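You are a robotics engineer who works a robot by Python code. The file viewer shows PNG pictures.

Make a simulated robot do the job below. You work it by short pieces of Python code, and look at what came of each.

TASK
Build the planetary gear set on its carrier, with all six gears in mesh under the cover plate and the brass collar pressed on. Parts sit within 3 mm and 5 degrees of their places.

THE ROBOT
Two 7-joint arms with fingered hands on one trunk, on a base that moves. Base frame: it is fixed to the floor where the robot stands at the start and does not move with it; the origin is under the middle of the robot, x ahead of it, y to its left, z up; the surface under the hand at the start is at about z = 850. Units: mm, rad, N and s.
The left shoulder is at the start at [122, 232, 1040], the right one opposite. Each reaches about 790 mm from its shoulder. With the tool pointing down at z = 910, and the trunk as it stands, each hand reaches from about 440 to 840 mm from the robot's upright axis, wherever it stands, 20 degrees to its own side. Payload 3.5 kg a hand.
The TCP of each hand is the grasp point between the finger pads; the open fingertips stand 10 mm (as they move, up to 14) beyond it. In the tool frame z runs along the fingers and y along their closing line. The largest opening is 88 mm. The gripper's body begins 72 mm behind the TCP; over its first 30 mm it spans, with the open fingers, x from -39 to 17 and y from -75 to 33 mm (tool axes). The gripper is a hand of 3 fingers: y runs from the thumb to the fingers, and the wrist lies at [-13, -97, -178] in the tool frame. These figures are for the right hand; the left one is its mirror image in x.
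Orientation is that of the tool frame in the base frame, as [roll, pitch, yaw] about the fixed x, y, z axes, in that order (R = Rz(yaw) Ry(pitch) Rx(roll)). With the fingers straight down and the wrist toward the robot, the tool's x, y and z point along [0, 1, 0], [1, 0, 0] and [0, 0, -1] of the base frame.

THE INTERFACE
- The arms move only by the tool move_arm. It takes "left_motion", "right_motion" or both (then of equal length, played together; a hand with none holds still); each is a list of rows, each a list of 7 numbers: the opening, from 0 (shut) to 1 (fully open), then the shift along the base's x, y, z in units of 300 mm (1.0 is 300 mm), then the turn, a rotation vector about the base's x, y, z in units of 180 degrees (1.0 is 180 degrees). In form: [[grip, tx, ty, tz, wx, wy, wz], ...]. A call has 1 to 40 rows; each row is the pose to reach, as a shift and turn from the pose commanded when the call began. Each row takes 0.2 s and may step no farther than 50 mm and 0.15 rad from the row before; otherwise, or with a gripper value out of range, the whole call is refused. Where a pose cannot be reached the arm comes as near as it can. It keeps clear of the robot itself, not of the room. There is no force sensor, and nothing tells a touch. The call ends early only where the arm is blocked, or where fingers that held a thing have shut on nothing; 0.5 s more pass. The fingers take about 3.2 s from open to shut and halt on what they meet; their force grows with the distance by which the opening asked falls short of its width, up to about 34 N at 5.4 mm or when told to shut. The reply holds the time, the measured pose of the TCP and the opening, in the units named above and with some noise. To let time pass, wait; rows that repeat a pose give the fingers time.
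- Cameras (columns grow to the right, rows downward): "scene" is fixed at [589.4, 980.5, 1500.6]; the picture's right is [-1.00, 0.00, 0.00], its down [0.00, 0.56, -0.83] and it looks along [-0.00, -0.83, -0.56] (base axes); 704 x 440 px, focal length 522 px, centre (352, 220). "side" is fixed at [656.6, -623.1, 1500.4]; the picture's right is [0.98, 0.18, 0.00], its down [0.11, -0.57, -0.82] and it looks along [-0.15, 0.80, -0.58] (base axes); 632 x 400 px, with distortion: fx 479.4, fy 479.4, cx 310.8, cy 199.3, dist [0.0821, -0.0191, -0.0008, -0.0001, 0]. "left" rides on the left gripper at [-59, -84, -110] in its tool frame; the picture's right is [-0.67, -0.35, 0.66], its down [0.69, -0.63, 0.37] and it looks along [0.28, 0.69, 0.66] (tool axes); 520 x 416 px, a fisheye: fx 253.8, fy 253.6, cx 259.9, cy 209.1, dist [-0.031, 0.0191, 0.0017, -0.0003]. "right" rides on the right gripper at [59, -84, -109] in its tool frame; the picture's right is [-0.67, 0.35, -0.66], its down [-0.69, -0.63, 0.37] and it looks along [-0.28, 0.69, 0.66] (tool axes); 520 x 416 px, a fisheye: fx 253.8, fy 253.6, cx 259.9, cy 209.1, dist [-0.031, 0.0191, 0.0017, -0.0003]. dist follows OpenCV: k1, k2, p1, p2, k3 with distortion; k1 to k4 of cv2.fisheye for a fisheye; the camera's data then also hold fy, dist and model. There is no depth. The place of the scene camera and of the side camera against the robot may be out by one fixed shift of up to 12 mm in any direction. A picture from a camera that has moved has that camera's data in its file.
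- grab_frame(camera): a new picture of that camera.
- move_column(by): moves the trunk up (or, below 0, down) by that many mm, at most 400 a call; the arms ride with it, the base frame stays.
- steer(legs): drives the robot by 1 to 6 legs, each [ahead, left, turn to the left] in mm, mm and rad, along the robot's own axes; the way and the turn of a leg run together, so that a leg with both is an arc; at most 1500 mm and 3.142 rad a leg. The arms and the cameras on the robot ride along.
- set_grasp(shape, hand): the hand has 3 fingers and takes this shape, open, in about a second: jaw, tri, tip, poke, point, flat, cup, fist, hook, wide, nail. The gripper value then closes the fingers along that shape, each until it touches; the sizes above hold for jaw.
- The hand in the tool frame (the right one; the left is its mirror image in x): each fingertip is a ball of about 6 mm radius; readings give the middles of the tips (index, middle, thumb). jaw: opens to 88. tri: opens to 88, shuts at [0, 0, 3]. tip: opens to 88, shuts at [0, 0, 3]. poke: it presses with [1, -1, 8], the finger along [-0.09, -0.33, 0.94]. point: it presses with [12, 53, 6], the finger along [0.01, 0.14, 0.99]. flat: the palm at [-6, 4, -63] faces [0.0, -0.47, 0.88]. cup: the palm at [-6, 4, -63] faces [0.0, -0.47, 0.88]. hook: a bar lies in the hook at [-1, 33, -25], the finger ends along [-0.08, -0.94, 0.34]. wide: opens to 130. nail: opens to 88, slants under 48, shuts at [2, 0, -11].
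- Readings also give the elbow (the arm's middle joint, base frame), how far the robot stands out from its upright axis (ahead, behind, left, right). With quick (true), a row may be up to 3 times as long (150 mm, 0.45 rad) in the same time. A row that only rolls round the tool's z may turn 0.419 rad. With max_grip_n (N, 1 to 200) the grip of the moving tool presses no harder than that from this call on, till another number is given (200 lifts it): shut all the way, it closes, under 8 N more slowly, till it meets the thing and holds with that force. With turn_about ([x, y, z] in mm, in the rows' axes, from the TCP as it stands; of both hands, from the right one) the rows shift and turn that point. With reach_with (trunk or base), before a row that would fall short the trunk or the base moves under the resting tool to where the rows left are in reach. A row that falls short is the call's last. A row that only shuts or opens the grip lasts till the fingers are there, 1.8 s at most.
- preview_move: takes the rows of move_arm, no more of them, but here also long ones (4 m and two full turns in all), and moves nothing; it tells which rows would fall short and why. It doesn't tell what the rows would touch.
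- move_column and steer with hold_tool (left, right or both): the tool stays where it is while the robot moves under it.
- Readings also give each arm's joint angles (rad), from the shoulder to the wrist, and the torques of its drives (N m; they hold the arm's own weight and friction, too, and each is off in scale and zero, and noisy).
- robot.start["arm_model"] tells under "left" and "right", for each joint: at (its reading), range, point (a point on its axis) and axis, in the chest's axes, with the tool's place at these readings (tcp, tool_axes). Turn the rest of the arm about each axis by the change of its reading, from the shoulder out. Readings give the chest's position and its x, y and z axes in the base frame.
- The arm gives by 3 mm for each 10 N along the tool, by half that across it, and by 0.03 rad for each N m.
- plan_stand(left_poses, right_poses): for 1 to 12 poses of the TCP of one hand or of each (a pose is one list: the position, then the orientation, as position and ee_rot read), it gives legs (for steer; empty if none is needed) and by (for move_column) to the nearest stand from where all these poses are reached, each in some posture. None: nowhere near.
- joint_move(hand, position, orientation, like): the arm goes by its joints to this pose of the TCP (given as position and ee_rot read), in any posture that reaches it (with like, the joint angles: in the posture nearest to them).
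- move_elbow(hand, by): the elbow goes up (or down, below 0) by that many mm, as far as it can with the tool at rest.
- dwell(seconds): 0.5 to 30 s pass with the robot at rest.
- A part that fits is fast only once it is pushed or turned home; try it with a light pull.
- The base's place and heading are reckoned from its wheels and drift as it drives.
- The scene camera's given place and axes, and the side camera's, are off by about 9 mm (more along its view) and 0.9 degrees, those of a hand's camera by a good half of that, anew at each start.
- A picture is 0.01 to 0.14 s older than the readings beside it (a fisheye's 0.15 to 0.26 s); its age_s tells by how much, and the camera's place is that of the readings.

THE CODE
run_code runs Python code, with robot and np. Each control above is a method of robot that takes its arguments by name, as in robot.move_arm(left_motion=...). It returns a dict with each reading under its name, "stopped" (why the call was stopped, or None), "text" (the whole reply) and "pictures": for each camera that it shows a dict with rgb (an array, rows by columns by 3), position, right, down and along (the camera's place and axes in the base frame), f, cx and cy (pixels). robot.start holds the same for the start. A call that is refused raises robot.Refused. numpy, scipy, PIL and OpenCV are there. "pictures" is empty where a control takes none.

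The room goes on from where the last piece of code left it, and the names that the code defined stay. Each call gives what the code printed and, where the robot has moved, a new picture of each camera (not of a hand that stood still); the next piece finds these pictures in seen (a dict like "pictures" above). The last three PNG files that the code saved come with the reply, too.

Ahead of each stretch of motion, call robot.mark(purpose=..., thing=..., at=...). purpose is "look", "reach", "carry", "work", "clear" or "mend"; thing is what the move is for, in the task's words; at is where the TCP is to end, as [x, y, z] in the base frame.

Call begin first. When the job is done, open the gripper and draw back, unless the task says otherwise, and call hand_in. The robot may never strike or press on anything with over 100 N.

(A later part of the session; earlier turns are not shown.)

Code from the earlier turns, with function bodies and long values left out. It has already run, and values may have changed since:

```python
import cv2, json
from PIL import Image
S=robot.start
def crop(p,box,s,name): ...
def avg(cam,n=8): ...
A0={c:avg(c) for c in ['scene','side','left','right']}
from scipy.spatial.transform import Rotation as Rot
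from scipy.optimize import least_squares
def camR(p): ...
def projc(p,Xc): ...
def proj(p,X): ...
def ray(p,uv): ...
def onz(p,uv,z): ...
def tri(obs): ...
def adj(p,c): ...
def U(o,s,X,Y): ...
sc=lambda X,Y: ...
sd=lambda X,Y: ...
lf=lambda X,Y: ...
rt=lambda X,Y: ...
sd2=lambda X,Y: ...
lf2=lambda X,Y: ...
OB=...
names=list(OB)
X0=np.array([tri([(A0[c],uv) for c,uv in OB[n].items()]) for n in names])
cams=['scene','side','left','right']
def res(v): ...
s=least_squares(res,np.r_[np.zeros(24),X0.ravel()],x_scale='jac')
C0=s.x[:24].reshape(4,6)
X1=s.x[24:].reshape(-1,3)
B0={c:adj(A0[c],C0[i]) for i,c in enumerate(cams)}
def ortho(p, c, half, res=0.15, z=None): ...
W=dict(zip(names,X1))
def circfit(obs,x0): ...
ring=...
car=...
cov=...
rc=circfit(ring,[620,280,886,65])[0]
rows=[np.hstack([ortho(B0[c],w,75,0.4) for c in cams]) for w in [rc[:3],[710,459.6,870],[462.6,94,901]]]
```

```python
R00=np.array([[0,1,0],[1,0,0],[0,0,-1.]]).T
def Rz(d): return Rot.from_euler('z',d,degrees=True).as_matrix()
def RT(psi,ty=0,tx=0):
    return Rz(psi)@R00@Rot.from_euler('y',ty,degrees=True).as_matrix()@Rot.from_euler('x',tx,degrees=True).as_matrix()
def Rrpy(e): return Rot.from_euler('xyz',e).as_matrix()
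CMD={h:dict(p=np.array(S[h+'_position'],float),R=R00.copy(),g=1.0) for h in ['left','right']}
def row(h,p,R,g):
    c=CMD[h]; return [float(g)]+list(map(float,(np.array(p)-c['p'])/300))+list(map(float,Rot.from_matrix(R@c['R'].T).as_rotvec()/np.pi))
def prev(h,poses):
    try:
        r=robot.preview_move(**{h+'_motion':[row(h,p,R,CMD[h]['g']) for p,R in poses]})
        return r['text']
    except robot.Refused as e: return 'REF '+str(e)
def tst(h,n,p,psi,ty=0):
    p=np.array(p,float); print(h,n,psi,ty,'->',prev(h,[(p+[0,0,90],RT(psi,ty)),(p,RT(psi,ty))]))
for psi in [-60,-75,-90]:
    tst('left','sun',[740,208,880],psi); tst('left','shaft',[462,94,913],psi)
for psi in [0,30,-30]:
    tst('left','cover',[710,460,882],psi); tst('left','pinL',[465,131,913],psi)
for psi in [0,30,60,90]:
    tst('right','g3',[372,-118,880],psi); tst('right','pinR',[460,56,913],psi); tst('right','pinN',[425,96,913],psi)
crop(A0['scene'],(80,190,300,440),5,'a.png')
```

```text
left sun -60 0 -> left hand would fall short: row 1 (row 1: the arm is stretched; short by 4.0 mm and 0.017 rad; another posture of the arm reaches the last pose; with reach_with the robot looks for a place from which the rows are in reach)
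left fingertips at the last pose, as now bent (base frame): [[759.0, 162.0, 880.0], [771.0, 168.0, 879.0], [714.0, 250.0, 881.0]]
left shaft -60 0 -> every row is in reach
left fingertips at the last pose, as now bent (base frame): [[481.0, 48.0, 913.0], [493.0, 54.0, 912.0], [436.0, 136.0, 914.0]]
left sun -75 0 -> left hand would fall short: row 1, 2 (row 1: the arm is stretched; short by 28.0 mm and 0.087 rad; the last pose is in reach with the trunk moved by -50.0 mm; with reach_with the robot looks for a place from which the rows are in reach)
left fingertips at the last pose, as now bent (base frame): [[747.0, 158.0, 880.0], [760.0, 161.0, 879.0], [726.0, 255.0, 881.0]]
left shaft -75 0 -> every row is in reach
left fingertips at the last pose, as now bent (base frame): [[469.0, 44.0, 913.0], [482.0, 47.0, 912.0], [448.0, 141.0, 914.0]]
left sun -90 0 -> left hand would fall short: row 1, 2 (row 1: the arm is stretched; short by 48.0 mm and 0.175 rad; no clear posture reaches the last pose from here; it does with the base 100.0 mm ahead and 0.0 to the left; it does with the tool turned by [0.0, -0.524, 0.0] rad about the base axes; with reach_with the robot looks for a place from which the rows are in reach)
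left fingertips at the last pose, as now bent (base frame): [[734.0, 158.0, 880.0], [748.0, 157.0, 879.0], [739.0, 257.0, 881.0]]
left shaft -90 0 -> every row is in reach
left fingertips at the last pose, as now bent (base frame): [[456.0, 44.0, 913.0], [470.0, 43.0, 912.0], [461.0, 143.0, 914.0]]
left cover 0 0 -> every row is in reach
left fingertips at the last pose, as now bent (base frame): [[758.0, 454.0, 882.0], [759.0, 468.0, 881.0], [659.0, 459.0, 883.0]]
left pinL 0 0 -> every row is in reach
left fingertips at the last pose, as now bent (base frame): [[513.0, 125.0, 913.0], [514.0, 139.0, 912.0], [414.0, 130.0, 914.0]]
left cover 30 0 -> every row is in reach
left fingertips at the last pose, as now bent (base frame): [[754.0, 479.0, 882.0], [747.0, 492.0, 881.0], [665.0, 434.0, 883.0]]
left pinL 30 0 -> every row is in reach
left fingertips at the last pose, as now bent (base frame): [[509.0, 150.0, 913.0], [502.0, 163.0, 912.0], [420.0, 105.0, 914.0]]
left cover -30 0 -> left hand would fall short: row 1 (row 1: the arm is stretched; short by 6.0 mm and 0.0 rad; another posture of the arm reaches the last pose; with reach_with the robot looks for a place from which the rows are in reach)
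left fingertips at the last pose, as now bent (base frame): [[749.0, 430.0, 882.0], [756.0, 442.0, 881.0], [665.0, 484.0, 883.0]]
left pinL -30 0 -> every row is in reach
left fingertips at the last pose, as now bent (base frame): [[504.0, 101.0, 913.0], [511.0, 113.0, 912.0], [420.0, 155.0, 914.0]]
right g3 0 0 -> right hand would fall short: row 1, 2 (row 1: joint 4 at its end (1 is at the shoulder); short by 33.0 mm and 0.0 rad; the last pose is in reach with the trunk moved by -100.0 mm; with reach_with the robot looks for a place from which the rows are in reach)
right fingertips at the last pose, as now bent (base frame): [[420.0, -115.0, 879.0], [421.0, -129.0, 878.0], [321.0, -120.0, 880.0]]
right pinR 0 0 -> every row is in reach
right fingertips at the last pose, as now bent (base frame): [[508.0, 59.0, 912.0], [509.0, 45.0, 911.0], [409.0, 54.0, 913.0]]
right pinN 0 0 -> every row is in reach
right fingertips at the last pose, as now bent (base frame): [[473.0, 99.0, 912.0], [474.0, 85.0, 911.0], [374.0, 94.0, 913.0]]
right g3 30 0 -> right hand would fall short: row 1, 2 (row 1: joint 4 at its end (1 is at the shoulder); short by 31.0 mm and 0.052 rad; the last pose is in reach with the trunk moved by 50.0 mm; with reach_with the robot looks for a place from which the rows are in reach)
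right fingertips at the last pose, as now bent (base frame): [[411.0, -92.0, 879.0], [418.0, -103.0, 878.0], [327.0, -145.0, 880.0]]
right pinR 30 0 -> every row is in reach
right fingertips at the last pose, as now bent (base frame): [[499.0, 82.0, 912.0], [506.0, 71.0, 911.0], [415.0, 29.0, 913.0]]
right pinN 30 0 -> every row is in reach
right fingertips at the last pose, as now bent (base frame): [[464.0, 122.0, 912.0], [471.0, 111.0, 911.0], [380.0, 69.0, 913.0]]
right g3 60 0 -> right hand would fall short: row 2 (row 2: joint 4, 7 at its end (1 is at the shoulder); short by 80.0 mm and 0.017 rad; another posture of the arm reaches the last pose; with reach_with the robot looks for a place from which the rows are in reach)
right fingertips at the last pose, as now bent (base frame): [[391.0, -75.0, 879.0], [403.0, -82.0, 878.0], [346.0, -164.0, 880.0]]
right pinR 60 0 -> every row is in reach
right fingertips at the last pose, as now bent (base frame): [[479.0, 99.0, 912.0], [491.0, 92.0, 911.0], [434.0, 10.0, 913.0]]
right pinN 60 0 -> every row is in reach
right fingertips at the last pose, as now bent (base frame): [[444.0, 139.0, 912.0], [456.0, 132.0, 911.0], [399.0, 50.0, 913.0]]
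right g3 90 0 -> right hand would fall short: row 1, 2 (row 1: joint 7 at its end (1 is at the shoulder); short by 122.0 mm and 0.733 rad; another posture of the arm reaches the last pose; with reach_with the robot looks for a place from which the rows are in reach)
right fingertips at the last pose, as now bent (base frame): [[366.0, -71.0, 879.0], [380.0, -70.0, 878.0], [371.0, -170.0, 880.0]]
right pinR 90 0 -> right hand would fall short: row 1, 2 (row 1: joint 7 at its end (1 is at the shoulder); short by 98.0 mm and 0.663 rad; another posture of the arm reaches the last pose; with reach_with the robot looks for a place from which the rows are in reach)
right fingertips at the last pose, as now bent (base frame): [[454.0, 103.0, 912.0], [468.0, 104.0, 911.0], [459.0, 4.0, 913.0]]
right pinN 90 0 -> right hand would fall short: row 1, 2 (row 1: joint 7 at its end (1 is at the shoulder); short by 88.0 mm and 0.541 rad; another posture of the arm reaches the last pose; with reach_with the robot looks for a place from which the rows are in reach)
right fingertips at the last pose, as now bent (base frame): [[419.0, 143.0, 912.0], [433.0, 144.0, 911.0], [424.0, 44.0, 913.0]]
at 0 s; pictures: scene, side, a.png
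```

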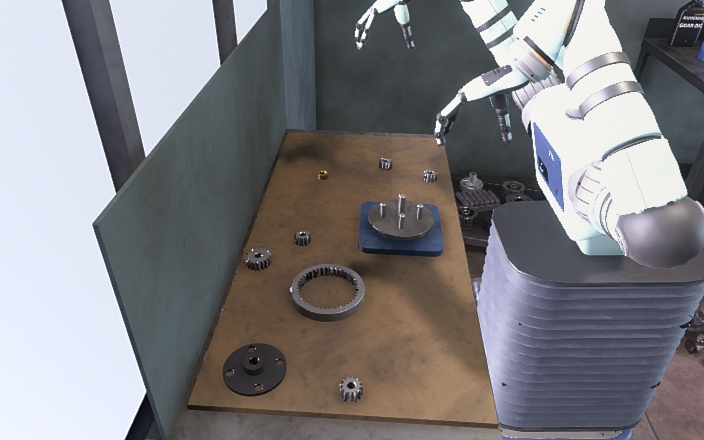

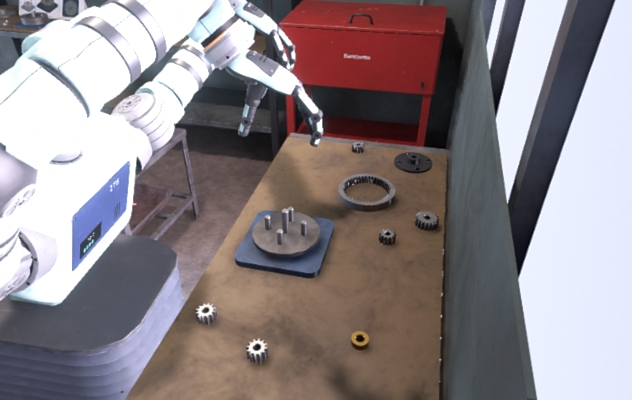

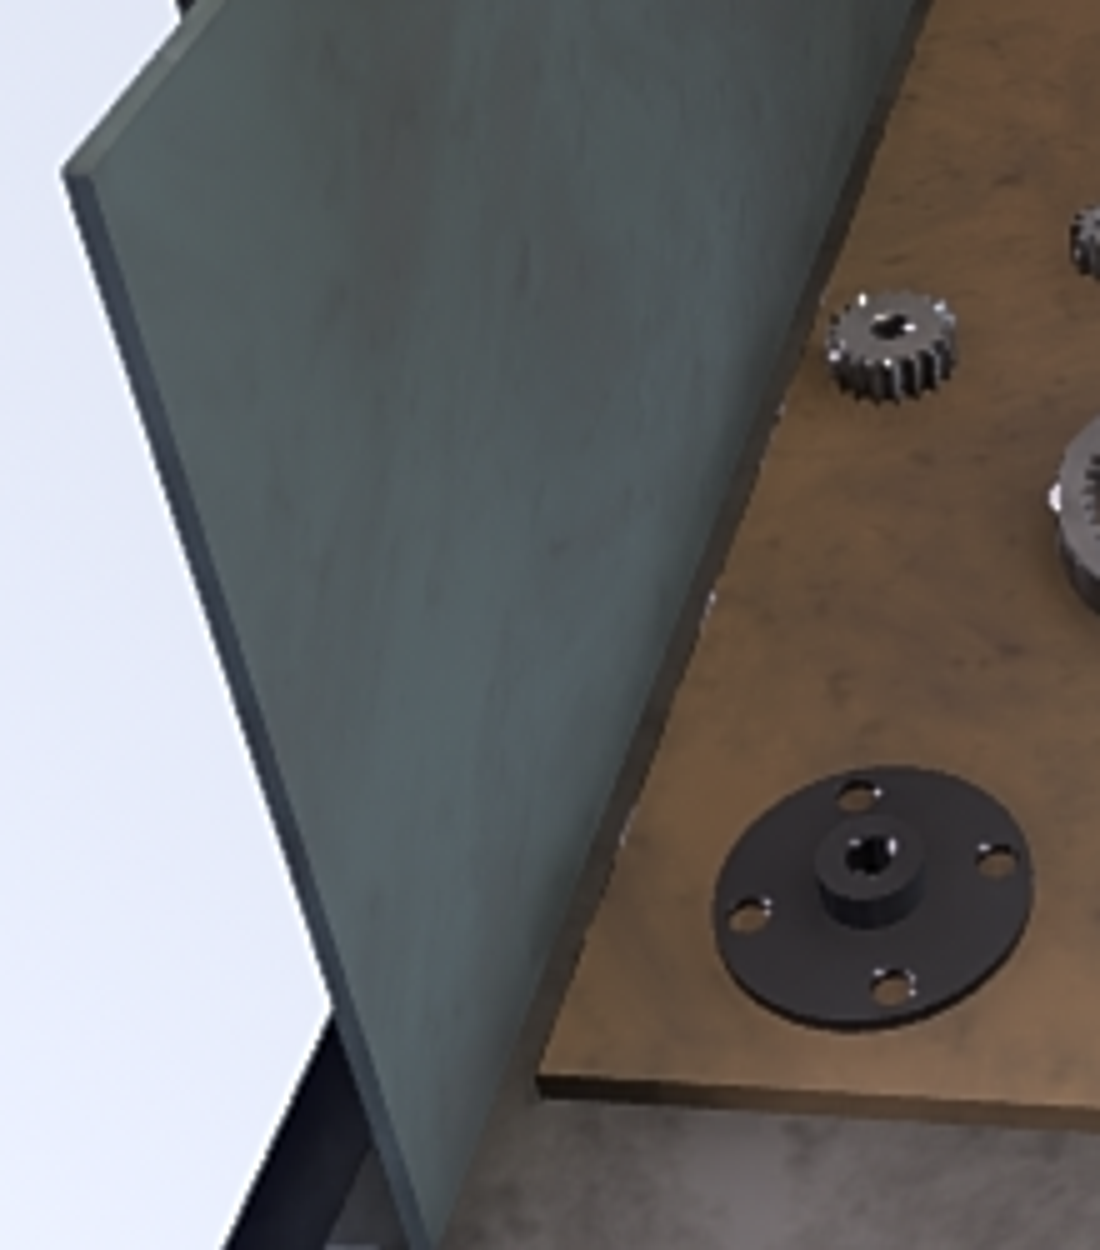

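```python
s3=lambda X,Y:U((80,190),5,X,Y)
for z in [850,854,858]:
    print(z,[onz(B0['scene'],s3(*q),z) for q in [(437,1248),(520,1040),(905,0),(540,1098)]])
print(onz(B0['scene'],s3(537,1075),866))
for z in [1200,1230,1250]: print(onz(B0['scene'],s3(90,178),z))
AM=S['arm_model']
def fk(h,q,cp=None,ca=None):
    m=AM[h]; cp=np.array(S['chest position']) if cp is None else cp; ca=np.array(S['chest axes']).T if ca is None else ca
    R=np.eye(3);t=np.zeros(3);pts=[];ax=[]
    for i in range(7):
        a=np.array(m['axis'][i]);p=np.array(m['point'][i])
        pts.append(ca@(R@p+t)+cp);ax.append(ca@R@a)
        Ri=Rot.from_rotvec(a*(q[i]-m['at'][i])).as_matrix(); t=R@(p-Ri@p)+t; R=R@Ri
    P=ca@(R@np.array(m['tcp'])+t)+cp; Rt=ca@R@np.array(m['tool_axes']).T
    J=np.array([np.r_[np.cross(a,P-p),a] for a,p in zip(ax,pts)]).T
    return P,Rt,J,np.array(pts)
for h in ['left','right']:
    P,Rt,J,pts=fk(h,S[h+'_joint angles']);print(P,pts)
def ik(h,p,R,q0,dz=0):
    rg=np.array(AM[h]['range']); cp=np.array(S['chest position'])+[0,0,dz]
    def r(q):
        P,Rt,_,_=fk(h,q,cp); return np.r_[(P-p),300*Rot.from_matrix(Rt@R.T).as_rotvec(),3*(q-q0)]
    s=least_squares(r,np.clip(q0,rg[:,0]+.03,rg[:,1]-.03),bounds=(rg[:,0]+.02,rg[:,1]-.02))
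    return s.x,np.linalg.norm(s.fun[:6]),fk(h,s.x,cp)[3][3]
for h,p,ps in [('right',[372,-118,880],[0,20,40,60]),('right',[478,-175,880],[0,30,60]),('right',[460,56,913],[0,30,60]),('left',[740,208,880],[-45,-60,-75]),('left',[462,94,913],[0,-30,-60,-90])]:
    for psi in ps:
        print(h,p,psi,*ik(h,np.array(p),RT(psi),np.array(S[h+'_joint angles'])))
```

```text
850 [array([814.49, 566.71, 850.  ]), array([809.38, 499.96, 850.  ]), array([778.72, -86.42, 850.  ]), array([798.57, 519.48, 850.  ])]
854 [array([813.03, 569.25, 854.  ]), array([807.95, 502.91, 854.  ]), array([777.48, -79.88, 854.  ]), array([797.21, 522.31, 854.  ])]
858 [array([811.57, 571.8 , 858.  ]), array([806.52, 505.86, 858.  ]), array([776.24, -73.34, 858.  ]), array([795.85, 525.14, 858.  ])]
[795.87 523.34 866.  ]
[ 821.94  557.5  1200.  ]
[ 797.66  599.45 1230.  ]
[ 781.48  627.41 1250.  ]
[ 384.63  278.42 1167.9 ] [[  97.21  172.79 1018.19]
 [ 122.07  231.31 1040.63]
 [ 144.69  314.02 1069.12]
 [ 208.83  495.66 1159.36]
 [ 241.92  442.43 1232.05]
 [ 287.06  291.15 1345.41]
 [ 320.39  291.11 1301.56]]
[ 499.03  -64.76 1201.98] [[  97.21 -173.21 1018.18]
 [ 115.88 -229.38 1050.43]
 [ 166.44 -265.46 1116.07]
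 [ 293.34 -323.11 1276.88]
 [ 338.81 -252.89 1323.83]
 [ 401.7   -77.67 1379.55]
 [ 434.93  -77.6  1335.72]]
right [372, -118, 880] 0 [ 2.95  0.72 -2.42  2.49 -2.11  0.82 -1.1 ] 43.76445075756278 [ 271.03 -248.03 1309.79]
right [372, -118, 880] 20 [ 2.95  0.86 -2.55  2.49 -2.27  0.56 -1.31] 48.28635487410452 [ 267.83 -292.8  1304.47]
right [372, -118, 880] 40 [ 2.85  1.11 -2.55  2.49 -2.21  0.41 -1.83] 38.71017293637637 [ 270.8  -366.81 1270.96]
right [372, -118, 880] 60 [ 2.8   1.26 -2.55  2.49 -1.79  0.28 -2.59] 17.64036236213792 [ 264.44 -406.16 1245.84]
right [478, -175, 880] 0 [ 2.05  1.4  -1.66  2.41 -2.5   1.46 -1.95] 0.09864309742912526 [ 304.81 -453.53 1135.34]
right [478, -175, 880] 30 [ 2.04  1.54 -1.7   2.35 -2.18  0.96 -2.47] 0.09282083818629343 [ 270.02 -479.28 1132.23]
right [478, -175, 880] 60 [ 2.66  1.33 -2.54  2.27 -1.58  0.28 -2.98] 30.79925103900397 [ 271.86 -428.13 1217.12]
right [460, 56, 913] 0 [ 2.24  0.59 -1.51  1.99 -2.43  1.79 -1.78] 0.06917979798692726 [ 400.53 -233.13 1159.42]
right [460, 56, 913] 30 [ 2.11  0.74 -1.44  2.07 -2.36  1.44 -2.16] 0.06425944981873934 [ 404.24 -286.4  1135.16]
right [460, 56, 913] 60 [ 2.01  0.84 -1.38  2.01 -2.04  1.1  -2.74] 0.05191828069206992 [ 402.34 -319.92 1113.1 ]
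left [740, 208, 880] -45 [ 1.6   0.8  -0.82  0.82  1.95 -1.41 -0.1 ] 0.260856045237609 [ 402.88  344.87 1011.51]
left [740, 208, 880] -60 [ 1.7   0.69 -0.82  0.49  2.16 -1.58 -0.49] 0.65515502830425 [ 416.05  306.28 1028.22]
left [740, 208, 880] -75 [ 1.8   0.59 -0.94  0.21  2.41 -1.75 -0.79] 16.024732400351162 [ 422.65  270.37 1045.74]
left [462, 94, 913] 0 [ 1.64  0.99 -0.96  2.35  1.9  -2.27  2.41] 0.07029605125669046 [ 382.1   388.62 1037.88]
left [462, 94, 913] -30 [ 1.37  1.01 -0.66  2.33  1.76 -1.93  1.57] 0.10983529042878536 [357.2  418.72 984.01]
left [462, 94, 913] -60 [ 1.15  0.82 -0.35  2.2   1.97 -2.    0.9 ] 0.1285267873090569 [349.58 395.73 911.47]
left [462, 94, 913] -90 [ 1.11  0.41 -0.05  2.    2.63 -2.84  0.92] 0.10611221118980686 [358.54 297.53 850.71]
at 0 s; pictures: none, as the robot has not moved
```

```python
from scipy.interpolate import PchipInterpolator
def plan(h,wps,v=38,w=0.12,n=None,nmin=2):
    """wps: list of (p,R,g), None keeps the last; smooth path through them"""
    c=CMD[h]; P=[c['p']];RR=[c['R']];G=[c['g']]
    for p,R,g in wps:
        P.append(P[-1] if p is None else np.array(p,float));RR.append(RR[-1] if R is None else R);G.append(G[-1] if g is None else g)
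    P=np.array(P);V=np.array([Rot.from_matrix(R@c['R'].T).as_rotvec() for R in RR]);G=np.array(G)
    d=np.maximum.reduce([np.linalg.norm(np.diff(P,axis=0),axis=1)/v,np.linalg.norm(np.diff(V,axis=0),axis=1)/w,np.abs(np.diff(G))/0.075,np.full(len(P)-1,1e-3)])
    s=np.r_[0,np.cumsum(d)]; f=PchipInterpolator(s,np.c_[G,P,V])
    if n is None: n=min(40,max(nmin,int(np.ceil(s[-1]*1.15))+1))
    sp=np.minimum(1,np.minimum(np.arange(1,n+1)/2.5,np.arange(n,0,-1)/3.0)); u=np.cumsum(sp)/sp.sum()*s[-1]
    return [(x[1:4],Rot.from_rotvec(x[4:]).as_matrix()@c['R'],float(np.clip(x[0],0,1))) for x in f(u)]
LOG=[];LAST=S
def rep(r,hs):
    for h in hs:
        Rm=Rrpy(r[h+'_ee_rot'])
        print(h,'pos',r[h+'_position'],'err',np.array(r[h+'_position'])-CMD[h]['p'],'roterr',np.degrees(Rot.from_matrix(Rm@CMD[h]['R'].T).as_rotvec()),'w',r[h+'_gripper_width'])
        print('   tips',r[h+'_fingertips'],'elbow',r[h+'_elbow']);print('   q',r[h+'_joint angles'],'tau',r[h+'_joint torques'])
    print('t',r['t'],'stopped',r['stopped'],'chest',r['chest position'],r['robot x, y, heading'])
    if r['stopped']: print(r['text'])
def run(plans,quiet=False,**kw):
    global LAST
    r=robot.move_arm(**{h+'_motion':[row(h,*x) for x in pl] for h,pl in plans.items()},**kw)
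    for h,pl in plans.items(): CMD[h]=dict(p=np.array(pl[-1][0],float),R=pl[-1][1],g=pl[-1][2])
    LAST=r; LOG.append(({h:dict(CMD[h]) for h in CMD},{k:v for k,v in r.items() if k!='pictures'}))
    if not quiet or r['stopped']: rep(r,plans)
    return r
def go(h,wps,v=38,w=0.12,n=None,check=True,quiet=False,**kw):
    pl=plan(h,wps,v,w,n)
    if check:
        t=robot.preview_move(**{h+'_motion':[row(h,*x) for x in pl]})['text']
        if 'every row is in reach' not in t: raise Exception(t)
    return run({h:pl},quiet=quiet,**kw)
def mark(pu,th,at): robot.mark(purpose=pu,thing=th,at=[float(x) for x in at])
VIEWS={}
def view(name,cam,n=6):
    p=avg(cam,n); p['read']={k:v for k,v in LAST.items() if k!='pictures'}; p['cmd']={h:dict(CMD[h]) for h in CMD}; VIEWS[name]=p; return p
for c in cams:
    A0[c]['read']={k:v for k,v in S.items() if k!='pictures'};A0[c]['cmd']={h:dict(CMD[h]) for h in CMD};VIEWS[c+'0']=A0[c]
print({k:v for k,v in robot.preview_move(left_motion=[row('left',[725,208,940],RT(-63,8),0.75)]).items() if k!='pictures'})
mark('reach','sun gear',[740,208,880])
r=go('left',[([670,215,1010],RT(-58,7),0.78),([728,208,930],RT(-63,8),0.75)])
print(r['text'])
p=view('L1','left'); crop(p,(0,0,520,416),2,'a.png')
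```

```text
{'stopped': None, 'text': 'every row is in reach\nleft fingertips at the last pose, as now bent (base frame): [[742.0, 161.0, 939.0], [755.0, 167.0, 940.0], [701.0, 251.0, 941.0]]', 'every row is in reach': '', 'left fingertips at the last pose, as now bent (base frame)': [[742.0, 161.0, 939.0], [755.0, 167.0, 940.0], [701.0, 251.0, 941.0]]}
left pos [726.3, 206.7, 934.7] err [-1.7 -1.3  4.7] roterr [-0.25  0.3   0.09] w 65.5
   tips [[-5.0, 38.6, 2.9], [9.3, 39.3, 2.5], [0.9, -40.1, 2.0]] elbow [407.4, 330.1, 1002.4]
   q [1.566, 0.696, -0.34, 0.89, 1.81, -1.829, -0.239] tau [19.34, 3.47, 1.92, 3.91, 0.27, 0.27, 0.07]
t 4.0 stopped None chest [64.8, 0.4, 1028.1] [1.0, -0.3, 0.002]
t: 4.0
left_position: [726.3, 206.7, 934.7]
left_ee_rot: [3.14, -0.133, 0.473]
left_gripper_width: 65.5
left_shape: jaw
left_fingertips: [[-5.0, 38.6, 2.9], [9.3, 39.3, 2.5], [0.9, -40.1, 2.0]]
left_joint angles: [1.566, 0.696, -0.34, 0.89, 1.81, -1.829, -0.239]
left_joint torques: [19.34, 3.47, 1.92, 3.91, 0.27, 0.27, 0.07]
left_elbow: [407.4, 330.1, 1002.4]
right_position: [503.8, -62.5, 1198.8]
right_ee_rot: [-3.137, 0.0, 1.573]
right_gripper_width: 87.7
right_shape: jaw
right_fingertips: [[5.0, 49.2, 2.4], [-8.4, 49.7, 2.3], [0.3, -49.7, 0.6]]
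right_joint angles: [2.717, 0.988, -1.518, 1.543, -1.967, 1.962, -2.656]
right_joint torques: [10.02, 1.16, 3.68, -3.36, -0.19, -0.42, -0.11]
right_elbow: [293.4, -323.2, 1277.2]
left joints allow a turn about the tool's z of: [0.349, -2.618]
trunk travel left (down, up): [-117.0, 338.0]
robot x, y, heading: [1.0, -0.3, 0.002]
stands out: [766.0, 238.0, 401.0, 387.0]
chest position: [64.8, 0.4, 1028.1]
chest axes: [[0.9537, -0.0002, -0.3007], [0.0, 1.0, -0.0005], [0.3007, 0.0004, 0.9537]]
at 4 s; pictures: scene, left, side, a.png
```

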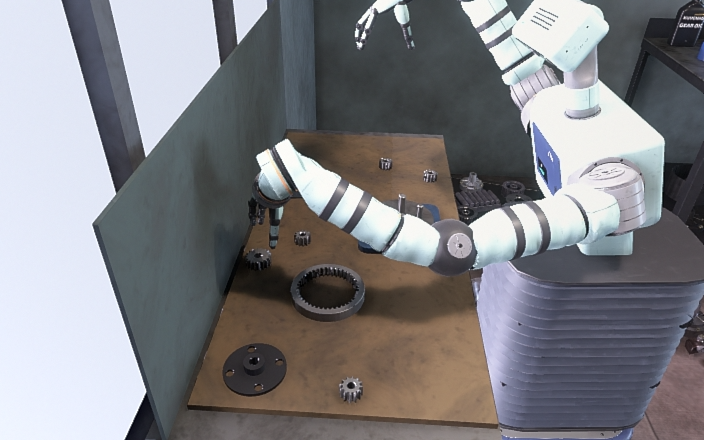

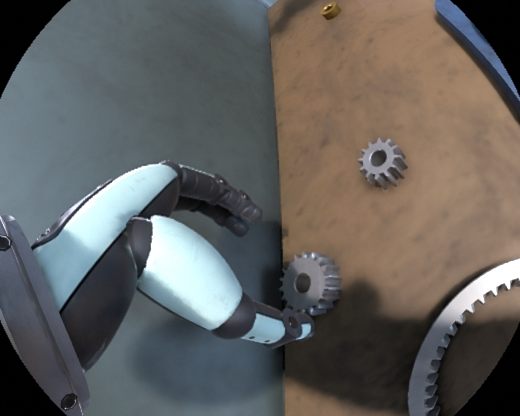

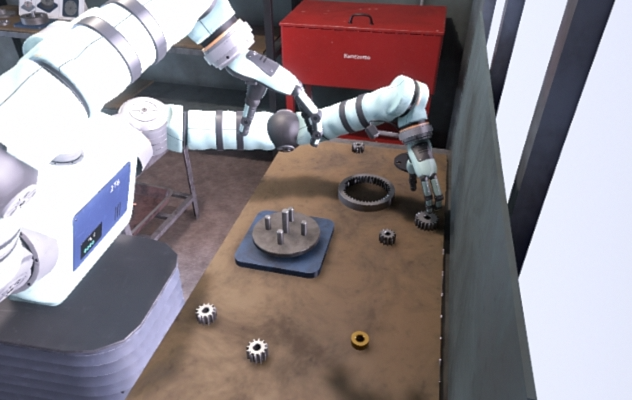

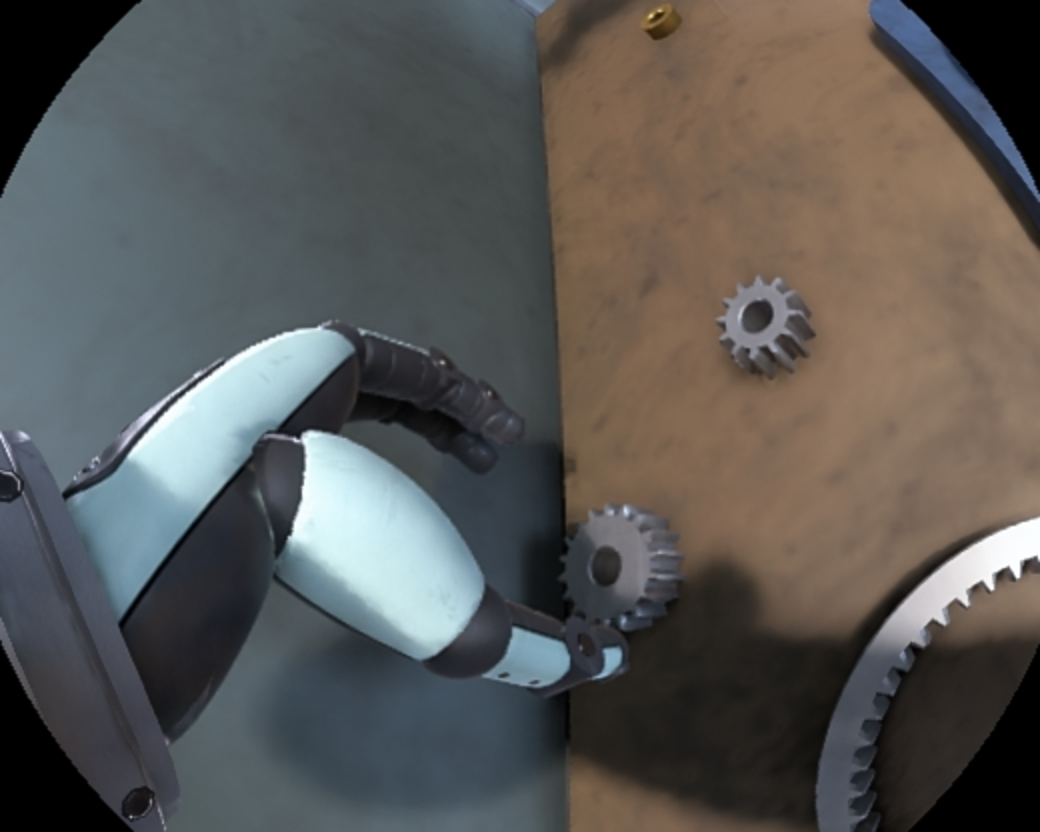

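```python
def grid(im,c,half,res,step=10,circles=(),gain=1.0):
    im=np.ascontiguousarray(np.clip(im.astype(float)*gain,0,255).astype(np.uint8)); n=im.shape[0]
    def px(x,y): return (int(round(((c[1]-y+half)/res-.5)*16)),int(round(((c[0]-x+half)/res-.5)*16)))
    for k in np.arange(-int(half/step),int(half/step)+1)*step:
        for l in np.arange(-int(half/step),int(half/step)+1)*step:
            cv2.circle(im,px(c[0]+k,c[1]+l),16,(0,255,0) if (k or l) else (255,0,0),-1,cv2.LINE_AA,4)
    for x,y,r in circles:
        for a in np.arange(0,360,5 if r>12 else 15): cv2.circle(im,px(x+r*np.cos(np.radians(a)),y+r*np.sin(np.radians(a))),12,(255,255,0),-1,cv2.LINE_AA,4)
    return im
p=VIEWS['L1']
f2=lambda X,Y:np.array([X/2,Y/2])
for q in [p,adj(p,C0[2])]:
    print(onz(q,f2(604,565),886.4),onz(q,f2(757,316),886.4),onz(q,f2(656,15),878.5))
a=onz(p,f2(604,565),886.4);b=onz(p,f2(757,316),886.4)
Image.fromarray(np.hstack([grid(ortho(p,a,30,0.1),a,30,0.1,circles=[(*a[:2],25),(*a[:2],6.5)]),grid(ortho(p,b,30,0.1),b,30,0.1,circles=[(*b[:2],17.5),(*b[:2],5.5)])])).save('a.png')
Image.fromarray(grid(ortho(p,rc[:3],75,0.15),rc[:3],75,0.15,circles=[(*rc[:2],64.3),(*rc[:2],50)])).save('b.png')
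crop(view('sd1','side'),(350,60,480,250),6,'c.png'); _=view('sc1','scene')
```

```text
[739.89 215.82 886.4 ] [659.48 148.09 886.4 ] [ 628.26 -120.53  878.5 ]
[741.77 211.25 886.4 ] [662.52 144.27 886.4 ] [ 632.41 -118.26  878.5 ]
at 4 s; pictures: a.png, b.png, c.png
```

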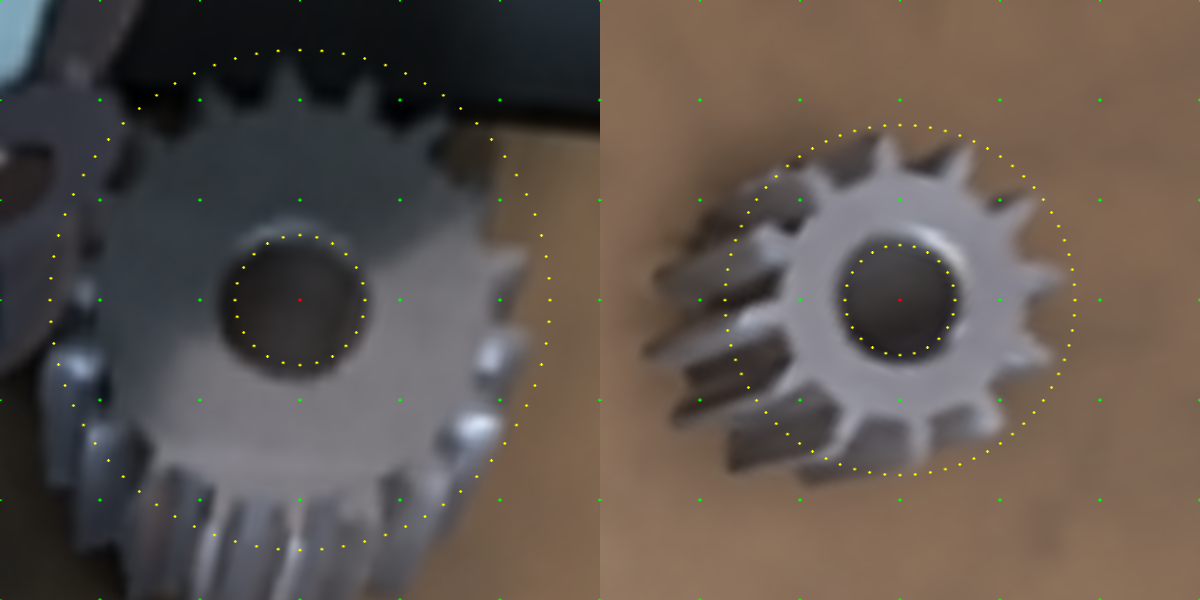

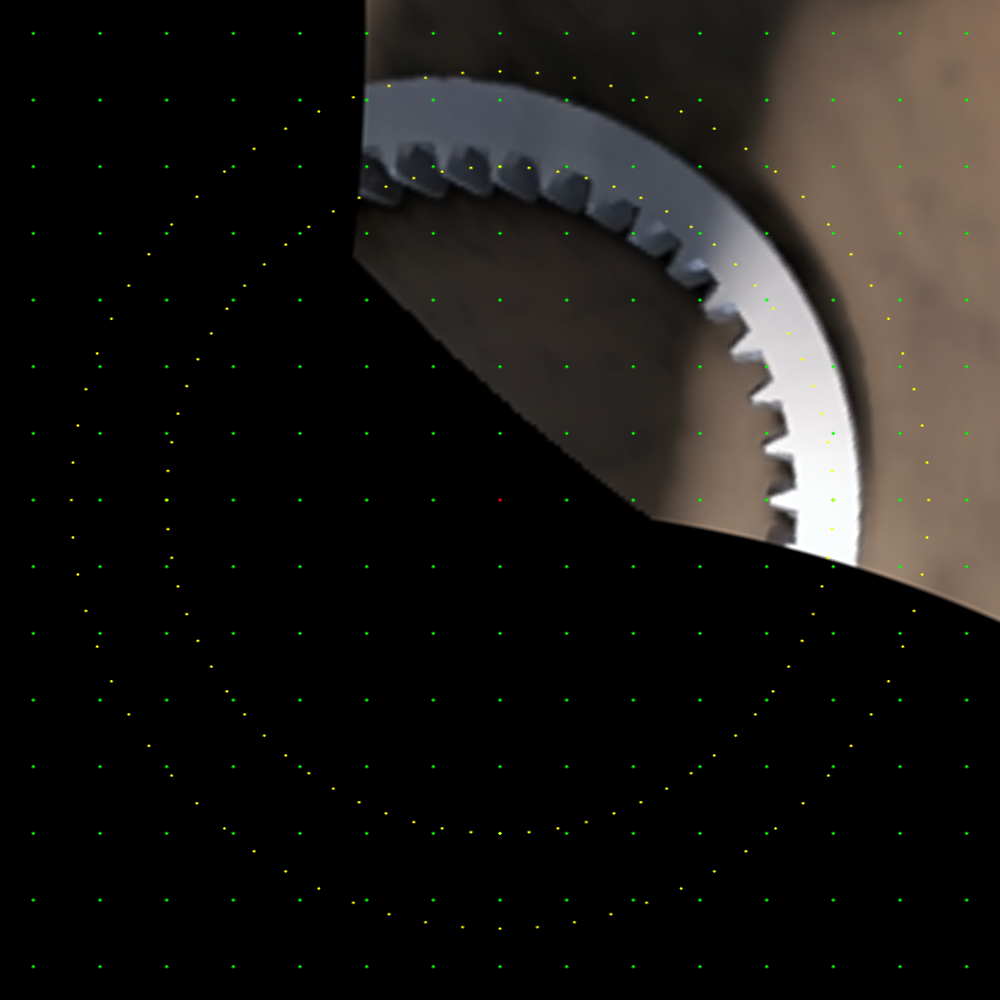

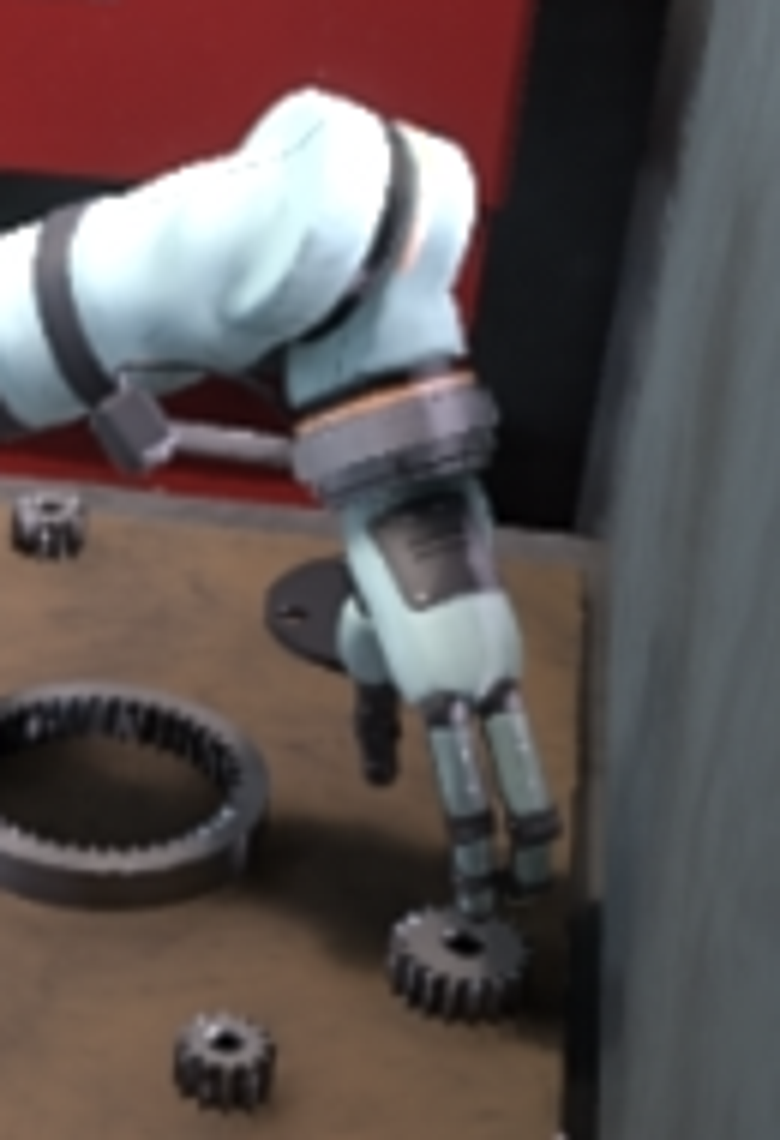

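```python
OBS=[]  # (view, landmark, uv, sigma)
for n in OB:
    for c,uv in OB[n].items(): OBS.append((c+'0',n,uv,0.35))
def ouv(p,c,half,res,X,Y): return proj(p,[c[0]+half-Y*res,c[1]+half-X*res,c[2]])
OBS+=[('L1','sun',ouv(p,a,30,0.1,295,299),0.35),('L1','g1',ouv(p,b,30,0.1,302,297),0.35),('L1','collar',f2(656,15),0.6)]
CIRC=[] # (view, circle name, uv, sigma)
for lst,n in [(ring,'ring'),(car,'car')]:
    for q,uv in lst: CIRC.append((q['cam']+'0',n,uv,0.6))
for q in [(440,78),(600,112),(750,220),(835,380),(860,530)]: CIRC.append(('L1','ring',ouv(p,rc[:3],75,0.15,*q),0.4))
TIPS=[('sd1','left',i,U((350,60),6,*q),0.7) for i,q in enumerate([(476,901),(530,880),(379,767)])]
TIPS+=[('L1','left',0,f2(510,428),1.5),('L1','left',1,f2(481,457),1.5)]
W['ring']=rc[:3];W['car']=np.array([462.6,93.8,899.1]);RAD={'ring':64.3,'car':67.6}
CAL={c:C0[i].copy() for i,c in enumerate(cams)};VC={}
def cam(v,own=True):
    p=VIEWS[v];q=adj(p,CAL[p['cam']])
    return adj(q,VC[v]) if own and v in VC else q
def tool(v,h):
    r=VIEWS[v]['read'];return np.array(r[h+'_position']),Rrpy(r[h+'_ee_rot'])
def BA(verbose=True):
    ns=sorted(set([o[1] for o in OBS]+[o[1] for o in CIRC]));rs=sorted(set(o[1] for o in CIRC))
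    vs=sorted(set(o[0] for o in OBS+CIRC+TIPS));hv=[v for v in vs if VIEWS[v]['cam'] in('left','right')]
    def unpack(x):
        i=0
        for c in cams: CAL[c]=x[i:i+6]*[1,1,1,.01,.01,.01];i+=6
        for v in hv: VC[v]=x[i:i+6]*[1,1,1,.01,.01,.01];i+=6
        for n in ns: W[n]=x[i:i+3].copy();i+=3
        for n in rs: RAD[n]=x[i];i+=1
    k=np.array([1,1,1,100,100,100.])
    x0=np.concatenate([CAL[c]*k for c in cams]+[VC.get(v,np.zeros(6))*k for v in hv]+[W[n] for n in ns]+[[RAD[n] for n in rs]])
    def f(x,det=False):
        unpack(x);Q={v:cam(v) for v in vs};r=[];D=[]
        for v,n,uv,sg in OBS: e=(proj(Q[v],W[n])-uv)/sg;r+=list(e);D.append((v,n,e))
        for v,n,uv,sg in CIRC: e=(np.linalg.norm(onz(Q[v],uv,W[n][2])[:2]-W[n][:2])-RAD[n])/sg;r.append(e);D.append((v,n,np.array([e])))
        for v,h,i,uv,sg in TIPS:
            P,R=tool(v,h);e=(proj(Q[v],P+R@VIEWS[v]['read'][h+'_fingertips'][i])-uv)/sg;r+=list(e);D.append((v,'tip%d'%i,e))
        for i,c in enumerate(cams): r+=list(CAL[c][:3]/(8 if i<2 else 3))+list(CAL[c][3:]/(0.009 if i<2 else 0.006))
        for v in hv: r+=list(VC[v][:3]/0.5)+list(VC[v][3:]/0.002)
        zz=np.array([W[n][2] for n in ['sun','g1','g2','g3','g4','ring']]);r+=list((zz-zz.mean())/0.2)
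        pn=np.array([W[n] for n in ['pinF','pinL','pinN','pinR']]);m=pn.mean(0);d=pn-m
        r+=list(d[:,2]/0.05)+list((m-W['shaft'])[:2]/0.05)+list((m-W['car'])[:2]/0.05)
        r+=list((Rz(90)@d[0]-d[1])[:2]/0.05)+list((Rz(90)@d[1]-d[2])[:2]/0.05)+list((Rz(90)@d[2]-d[3])[:2]/0.05)
        return D if det else np.array(r)
    s=least_squares(f,x0,loss='soft_l1',f_scale=2,max_nfev=12,xtol=1e-7,ftol=1e-5);D=f(s.x,True)
    if verbose:
        print('cost',s.cost,len(s.fun)-len(x0))
        for c in cams:print(c,CAL[c]*[1,1,1,57.3,57.3,57.3])
        for v in hv:print(v,VC[v]*[1,1,1,57.3,57.3,57.3])
        for n in ns:print(n,W[n],RAD.get(n,''))
        print([(v,n,e) for v,n,e in D if np.abs(e).max()>2.2])
import time;t=time.time();BA();print(time.time()-t)
def over(v,pts,box,s,name=None,q=None,gain=1.0):
    q=cam(v) if q is None else q
    im=Image.fromarray(np.clip(q['rgbf']*gain,0,255).astype(np.uint8)).crop(box);im=np.array(im.resize((im.width*s,im.height*s),Image.BICUBIC))
    if len(pts):
        for u in proj(q,np.array(pts)): cv2.circle(im,(int(((u[0]-box[0])*s-.5)*16),int(((u[1]-box[1])*s-.5)*16)),20,(255,255,0),-1,cv2.LINE_AA,4)
    if name: Image.fromarray(im).save(name)
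    return im
def tipsw(v,h):
    P,R=tool(v,h);return P+np.array(VIEWS[v]['read'][h+'_fingertips'])@R.T
def ballpts(v,C,r=6):
    o=[]
    for c in C:
        d=c-cam(v)['position'];d/=np.linalg.norm(d);e=np.cross(d,[0.1,0,1]);e/=np.linalg.norm(e);g=np.cross(d,e)
        o+=[c+r*(np.cos(t)*e+np.sin(t)*g) for t in np.arange(16)*np.pi/8]
    return o
over('L1',ballpts('L1',tipsw('L1','left')),(190,170,350,360),5,'a.png')
over('sc1',ballpts('sc1',tipsw('sc1','left')),(225,180,305,280),10,'b.png')
```

```text
cost 57.91936254017945 109
scene [13.26 -1.61 -3.39 -0.24  0.6  -0.8 ]
side [-7.12  2.36 -6.78  0.04 -0.12  0.32]
left [-0.96 -5.17  6.61 -0.28  0.1  -0.13]
right [-1.14  1.84 -3.71  0.02 -0.06  0.  ]
L1 [ 0.27 -1.41  0.44  0.06 -0.   -0.24]
left0 [-0.04  0.34 -0.03 -0.13  0.01  0.19]
right0 [ 0.09  0.03 -0.07  0.01 -0.01  0.  ]
car [462.74  93.96 899.2 ] 67.57817535487565
collar [ 632.51 -123.23  878.67] 
cover [709.96 459.73 885.94] 
g1 [662.01 140.3  886.18] 
g2 [565.16 502.61 886.21] 
g3 [ 372.53 -117.8   886.19] 
g4 [ 477.82 -175.01  886.27] 
pinF [500.14  91.73 929.22] 
pinL [464.96 131.36 929.21] 
pinN [425.34  96.18 929.22] 
pinR [460.51  56.56 929.22] 
ring [605.51 295.15 886.1 ] 64.15545322552025
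shaft [462.74  93.96 950.78] 
sun [740.25 208.45 886.33] 
[('sd1', 'tip1', array([-2.27,  2.98])), ('L1', 'tip0', array([-0.67,  4.29])), ('L1', 'tip1', array([-0.89,  3.43]))]
2.9920449256896973
at 4 s; pictures: a.png, b.png
```

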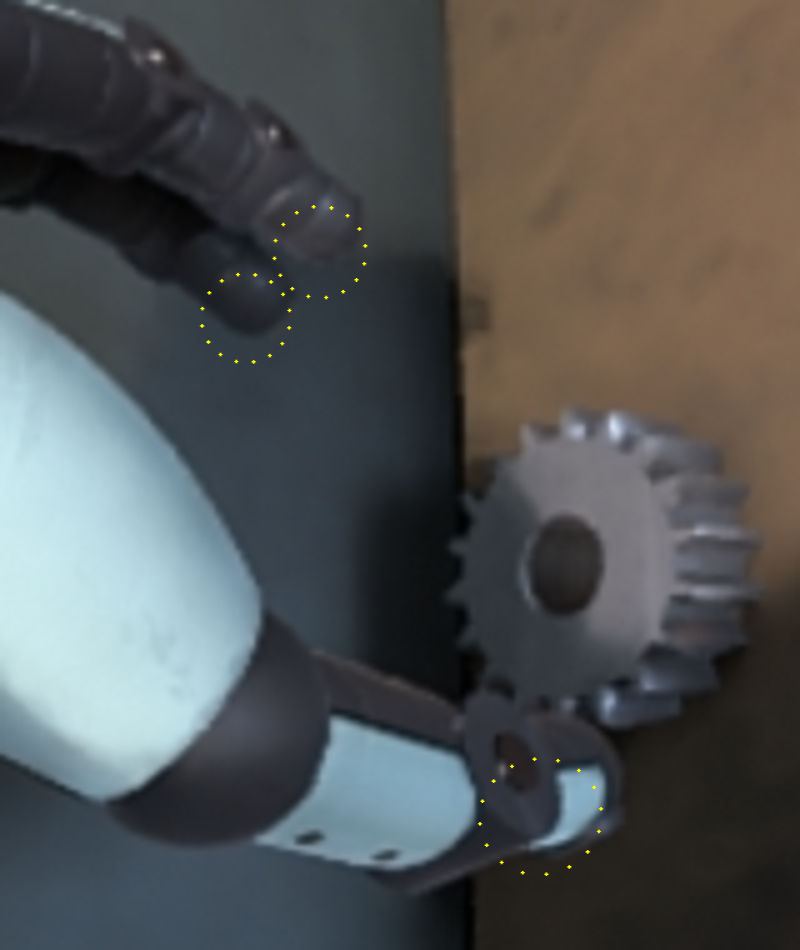

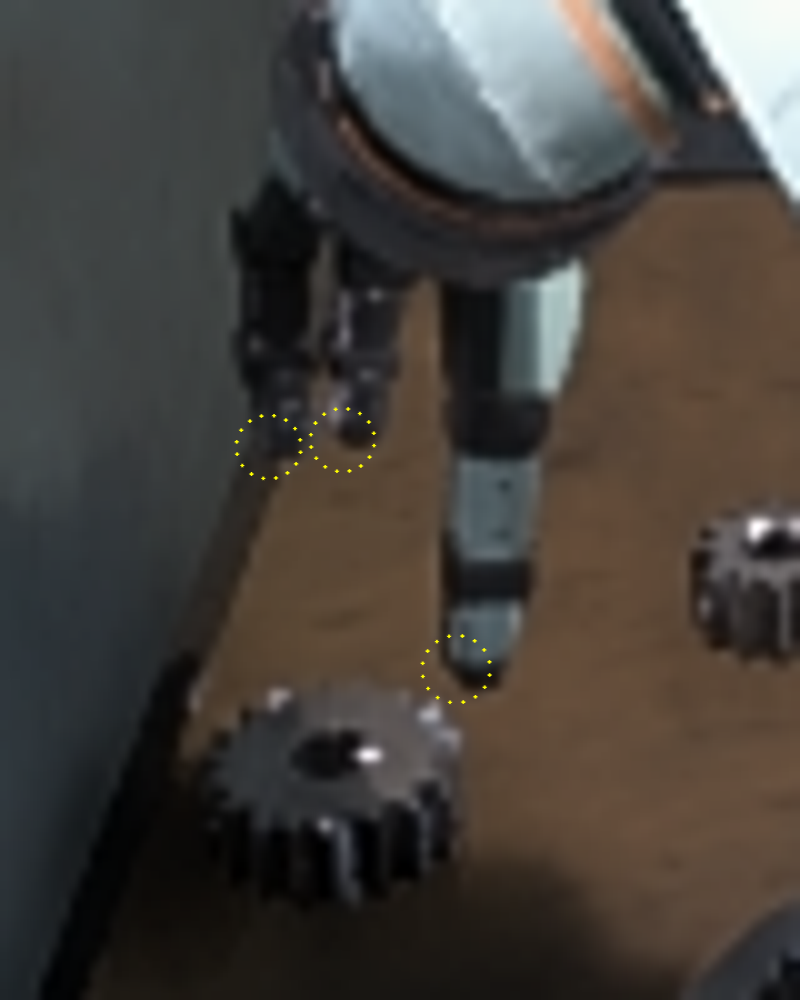

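```python
TIPS+=[('sc1','left',i,U((225,180),10,*q),0.7) for i,q in enumerate([(357,418),(275,430),(480,660)])]
for v in ['left0','L1','right0']:
    h=VIEWS[v]['cam'];P,R=tool(v,h);print(v,R.T@(VIEWS[v]['position']-P),Rot.from_matrix(R.T@camR(VIEWS[v])).as_rotvec()*57.3)
TC={}
def key(v,h): return (VIEWS[v]['read']['t'],h)
def tool0(v,h):
    r=VIEWS[v]['read'];return np.array(r[h+'_position']),Rrpy(r[h+'_ee_rot'])
def tool(v,h):
    P,R=tool0(v,h);c=TC.get(key(v,h))
    return (P,R) if c is None else (P+c[:3],Rot.from_rotvec(c[3:]).as_matrix()@R)
def cam(v,c=None):
    p=VIEWS[v];h=p['cam'];q=adj(p,CAL[h])
    if h in('left','right'):
        c=TC.get(key(v,h)) if c is None else c
        if c is not None:
            P=np.array(p['read'][h+'_position']);D=Rot.from_rotvec(c[3:]).as_matrix()
            q['position']=P+c[:3]+D@(q['position']-P)
            for k in['right','down','along']:q[k]=D@q[k]
    return q
def BA(verbose=True,sp=1.5,sr=0.004):
    ns=sorted(set([o[1] for o in OBS]+[o[1] for o in CIRC]));rs=sorted(set(o[1] for o in CIRC))
    vs=sorted(set(o[0] for o in OBS+CIRC+TIPS))
    ks=sorted(set([key(v,VIEWS[v]['cam']) for v in vs if VIEWS[v]['cam'] in('left','right')]+[key(o[0],o[1]) for o in TIPS]))
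    k=np.array([1,1,1,100,100,100.])
    def unpack(x):
        i=0
        for c in cams: CAL[c]=x[i:i+6]/k;i+=6
        for v in ks: TC[v]=x[i:i+6]/k;i+=6
        for n in ns: W[n]=x[i:i+3].copy();i+=3
        for n in rs: RAD[n]=x[i];i+=1
    x0=np.concatenate([CAL[c]*k for c in cams]+[TC.get(v,np.zeros(6))*k for v in ks]+[W[n] for n in ns]+[[RAD[n] for n in rs]])
    def f(x,det=False):
        unpack(x);Q={v:cam(v) for v in vs};r=[];D=[]
        for v,n,uv,sg in OBS: e=(proj(Q[v],W[n])-uv)/sg;r+=list(e);D.append((v,n,e))
        for v,n,uv,sg in CIRC: e=(np.linalg.norm(onz(Q[v],uv,W[n][2])[:2]-W[n][:2])-RAD[n])/sg;r.append(e);D.append((v,n,np.array([e])))
        for v,h,i,uv,sg in TIPS:
            P,R=tool(v,h);e=(proj(Q[v],P+R@VIEWS[v]['read'][h+'_fingertips'][i])-uv)/sg;r+=list(e);D.append((v,'tip%d'%i,e))
        for i,c in enumerate(cams): r+=list(CAL[c][:3]/(8 if i<2 else 3))+list(CAL[c][3:]/(0.009 if i<2 else 0.006))
        for v in ks: r+=list(TC[v][:3]/sp)+list(TC[v][3:]/sr)
        zz=np.array([W[n][2] for n in ['sun','g1','g2','g3','g4','ring']]);r+=list((zz-zz.mean())/0.2)
        pn=np.array([W[n] for n in ['pinF','pinL','pinN','pinR']]);m=pn.mean(0);d=pn-m
        r+=list(d[:,2]/0.05)+list((m-W['shaft'])[:2]/0.05)+list((m-W['car'])[:2]/0.05)
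        r+=list((Rz(90)@d[0]-d[1])[:2]/0.05)+list((Rz(90)@d[1]-d[2])[:2]/0.05)+list((Rz(90)@d[2]-d[3])[:2]/0.05)
        return D if det else np.array(r)
    x=x0
    for it in range(3):
        r=f(x);J=np.array([(f(x+1e-3*e)-r)/1e-3 for e in np.eye(len(x))]).T
        x=x-np.linalg.lstsq(J,r,rcond=None)[0]
    r=f(x);D=f(x,True);sg=np.sqrt(np.diag(np.linalg.inv(J.T@J)))
    if verbose:
        print('chi2',r@r,len(r)-len(x0))
        for i,c in enumerate(cams):print(c,CAL[c]*[1,1,1,57.3,57.3,57.3],'+-',sg[6*i:6*i+6]*[1,1,1,.573,.573,.573])
        for v in ks:print(v,TC[v]*[1,1,1,57.3,57.3,57.3])
        for n in ns:print(n,W[n],RAD.get(n,''))
        print([(v,n,e) for v,n,e in D if np.abs(e).max()>2.2])
BA()
over('L1',ballpts('L1',tipsw('L1','left')),(190,170,350,360),5,'a.png')
_=over('sc1',ballpts('sc1',tipsw('sc1','left')),(225,180,305,280),10,'b.png')
```

```text
left0 [ -59.12  -83.61 -111.23] [ -41.5   -46.81 -130.82]
L1 [ -58.5   -82.03 -108.85] [ -41.79  -46.81 -130.71]
right0 [  58.49  -84.65 -108.48] [-41.74  46.93 130.8 ]
chi2 90.69573799579327 115
scene [10.31 -0.57 -4.43 -0.32  0.67 -0.82] +- [3.3  2.74 3.84 0.14 0.18 0.16]
side [-3.54  5.72 -2.88  0.19 -0.21  0.47] +- [3.43 2.34 3.77 0.12 0.19 0.16]
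left [-0.29 -3.61  8.51 -0.29  0.06  0.01] +- [0.77 0.78 1.03 0.2  0.2  0.19]
right [-1.95  0.02 -0.74 -0.04 -0.15  0.04] +- [1.96 1.81 1.91 0.22 0.23 0.22]
(0.0, 'left') [ 1.29  0.91  0.15  0.08  0.12 -0.04]
(0.0, 'right') [-0.3   0.38 -0.2   0.03  0.04 -0.  ]
(4.0, 'left') [-0.54 -1.19  0.05 -0.05 -0.    0.23]
car [464.58  95.77 897.32] 67.55327496960852
collar [ 634.11 -121.29  876.23] 
cover [711.99 461.37 884.07] 
g1 [663.58 141.57 884.31] 
g2 [567.16 504.24 884.31] 
g3 [ 374.31 -115.69  884.29] 
g4 [ 479.5  -172.91  884.34] 
pinF [501.97  93.53 927.38] 
pinL [466.83 133.16 927.37] 
pinN [427.2   98.01 927.38] 
pinR [462.34  58.39 927.38] 
ring [607.25 296.53 884.2 ] 64.20510693179503
shaft [464.59  95.77 948.93] 
sun [742.01 209.53 884.4 ] 
[('sd1', 'tip1', array([-3.31,  2.32]))]
at 4 s; pictures: a.png, b.png
```

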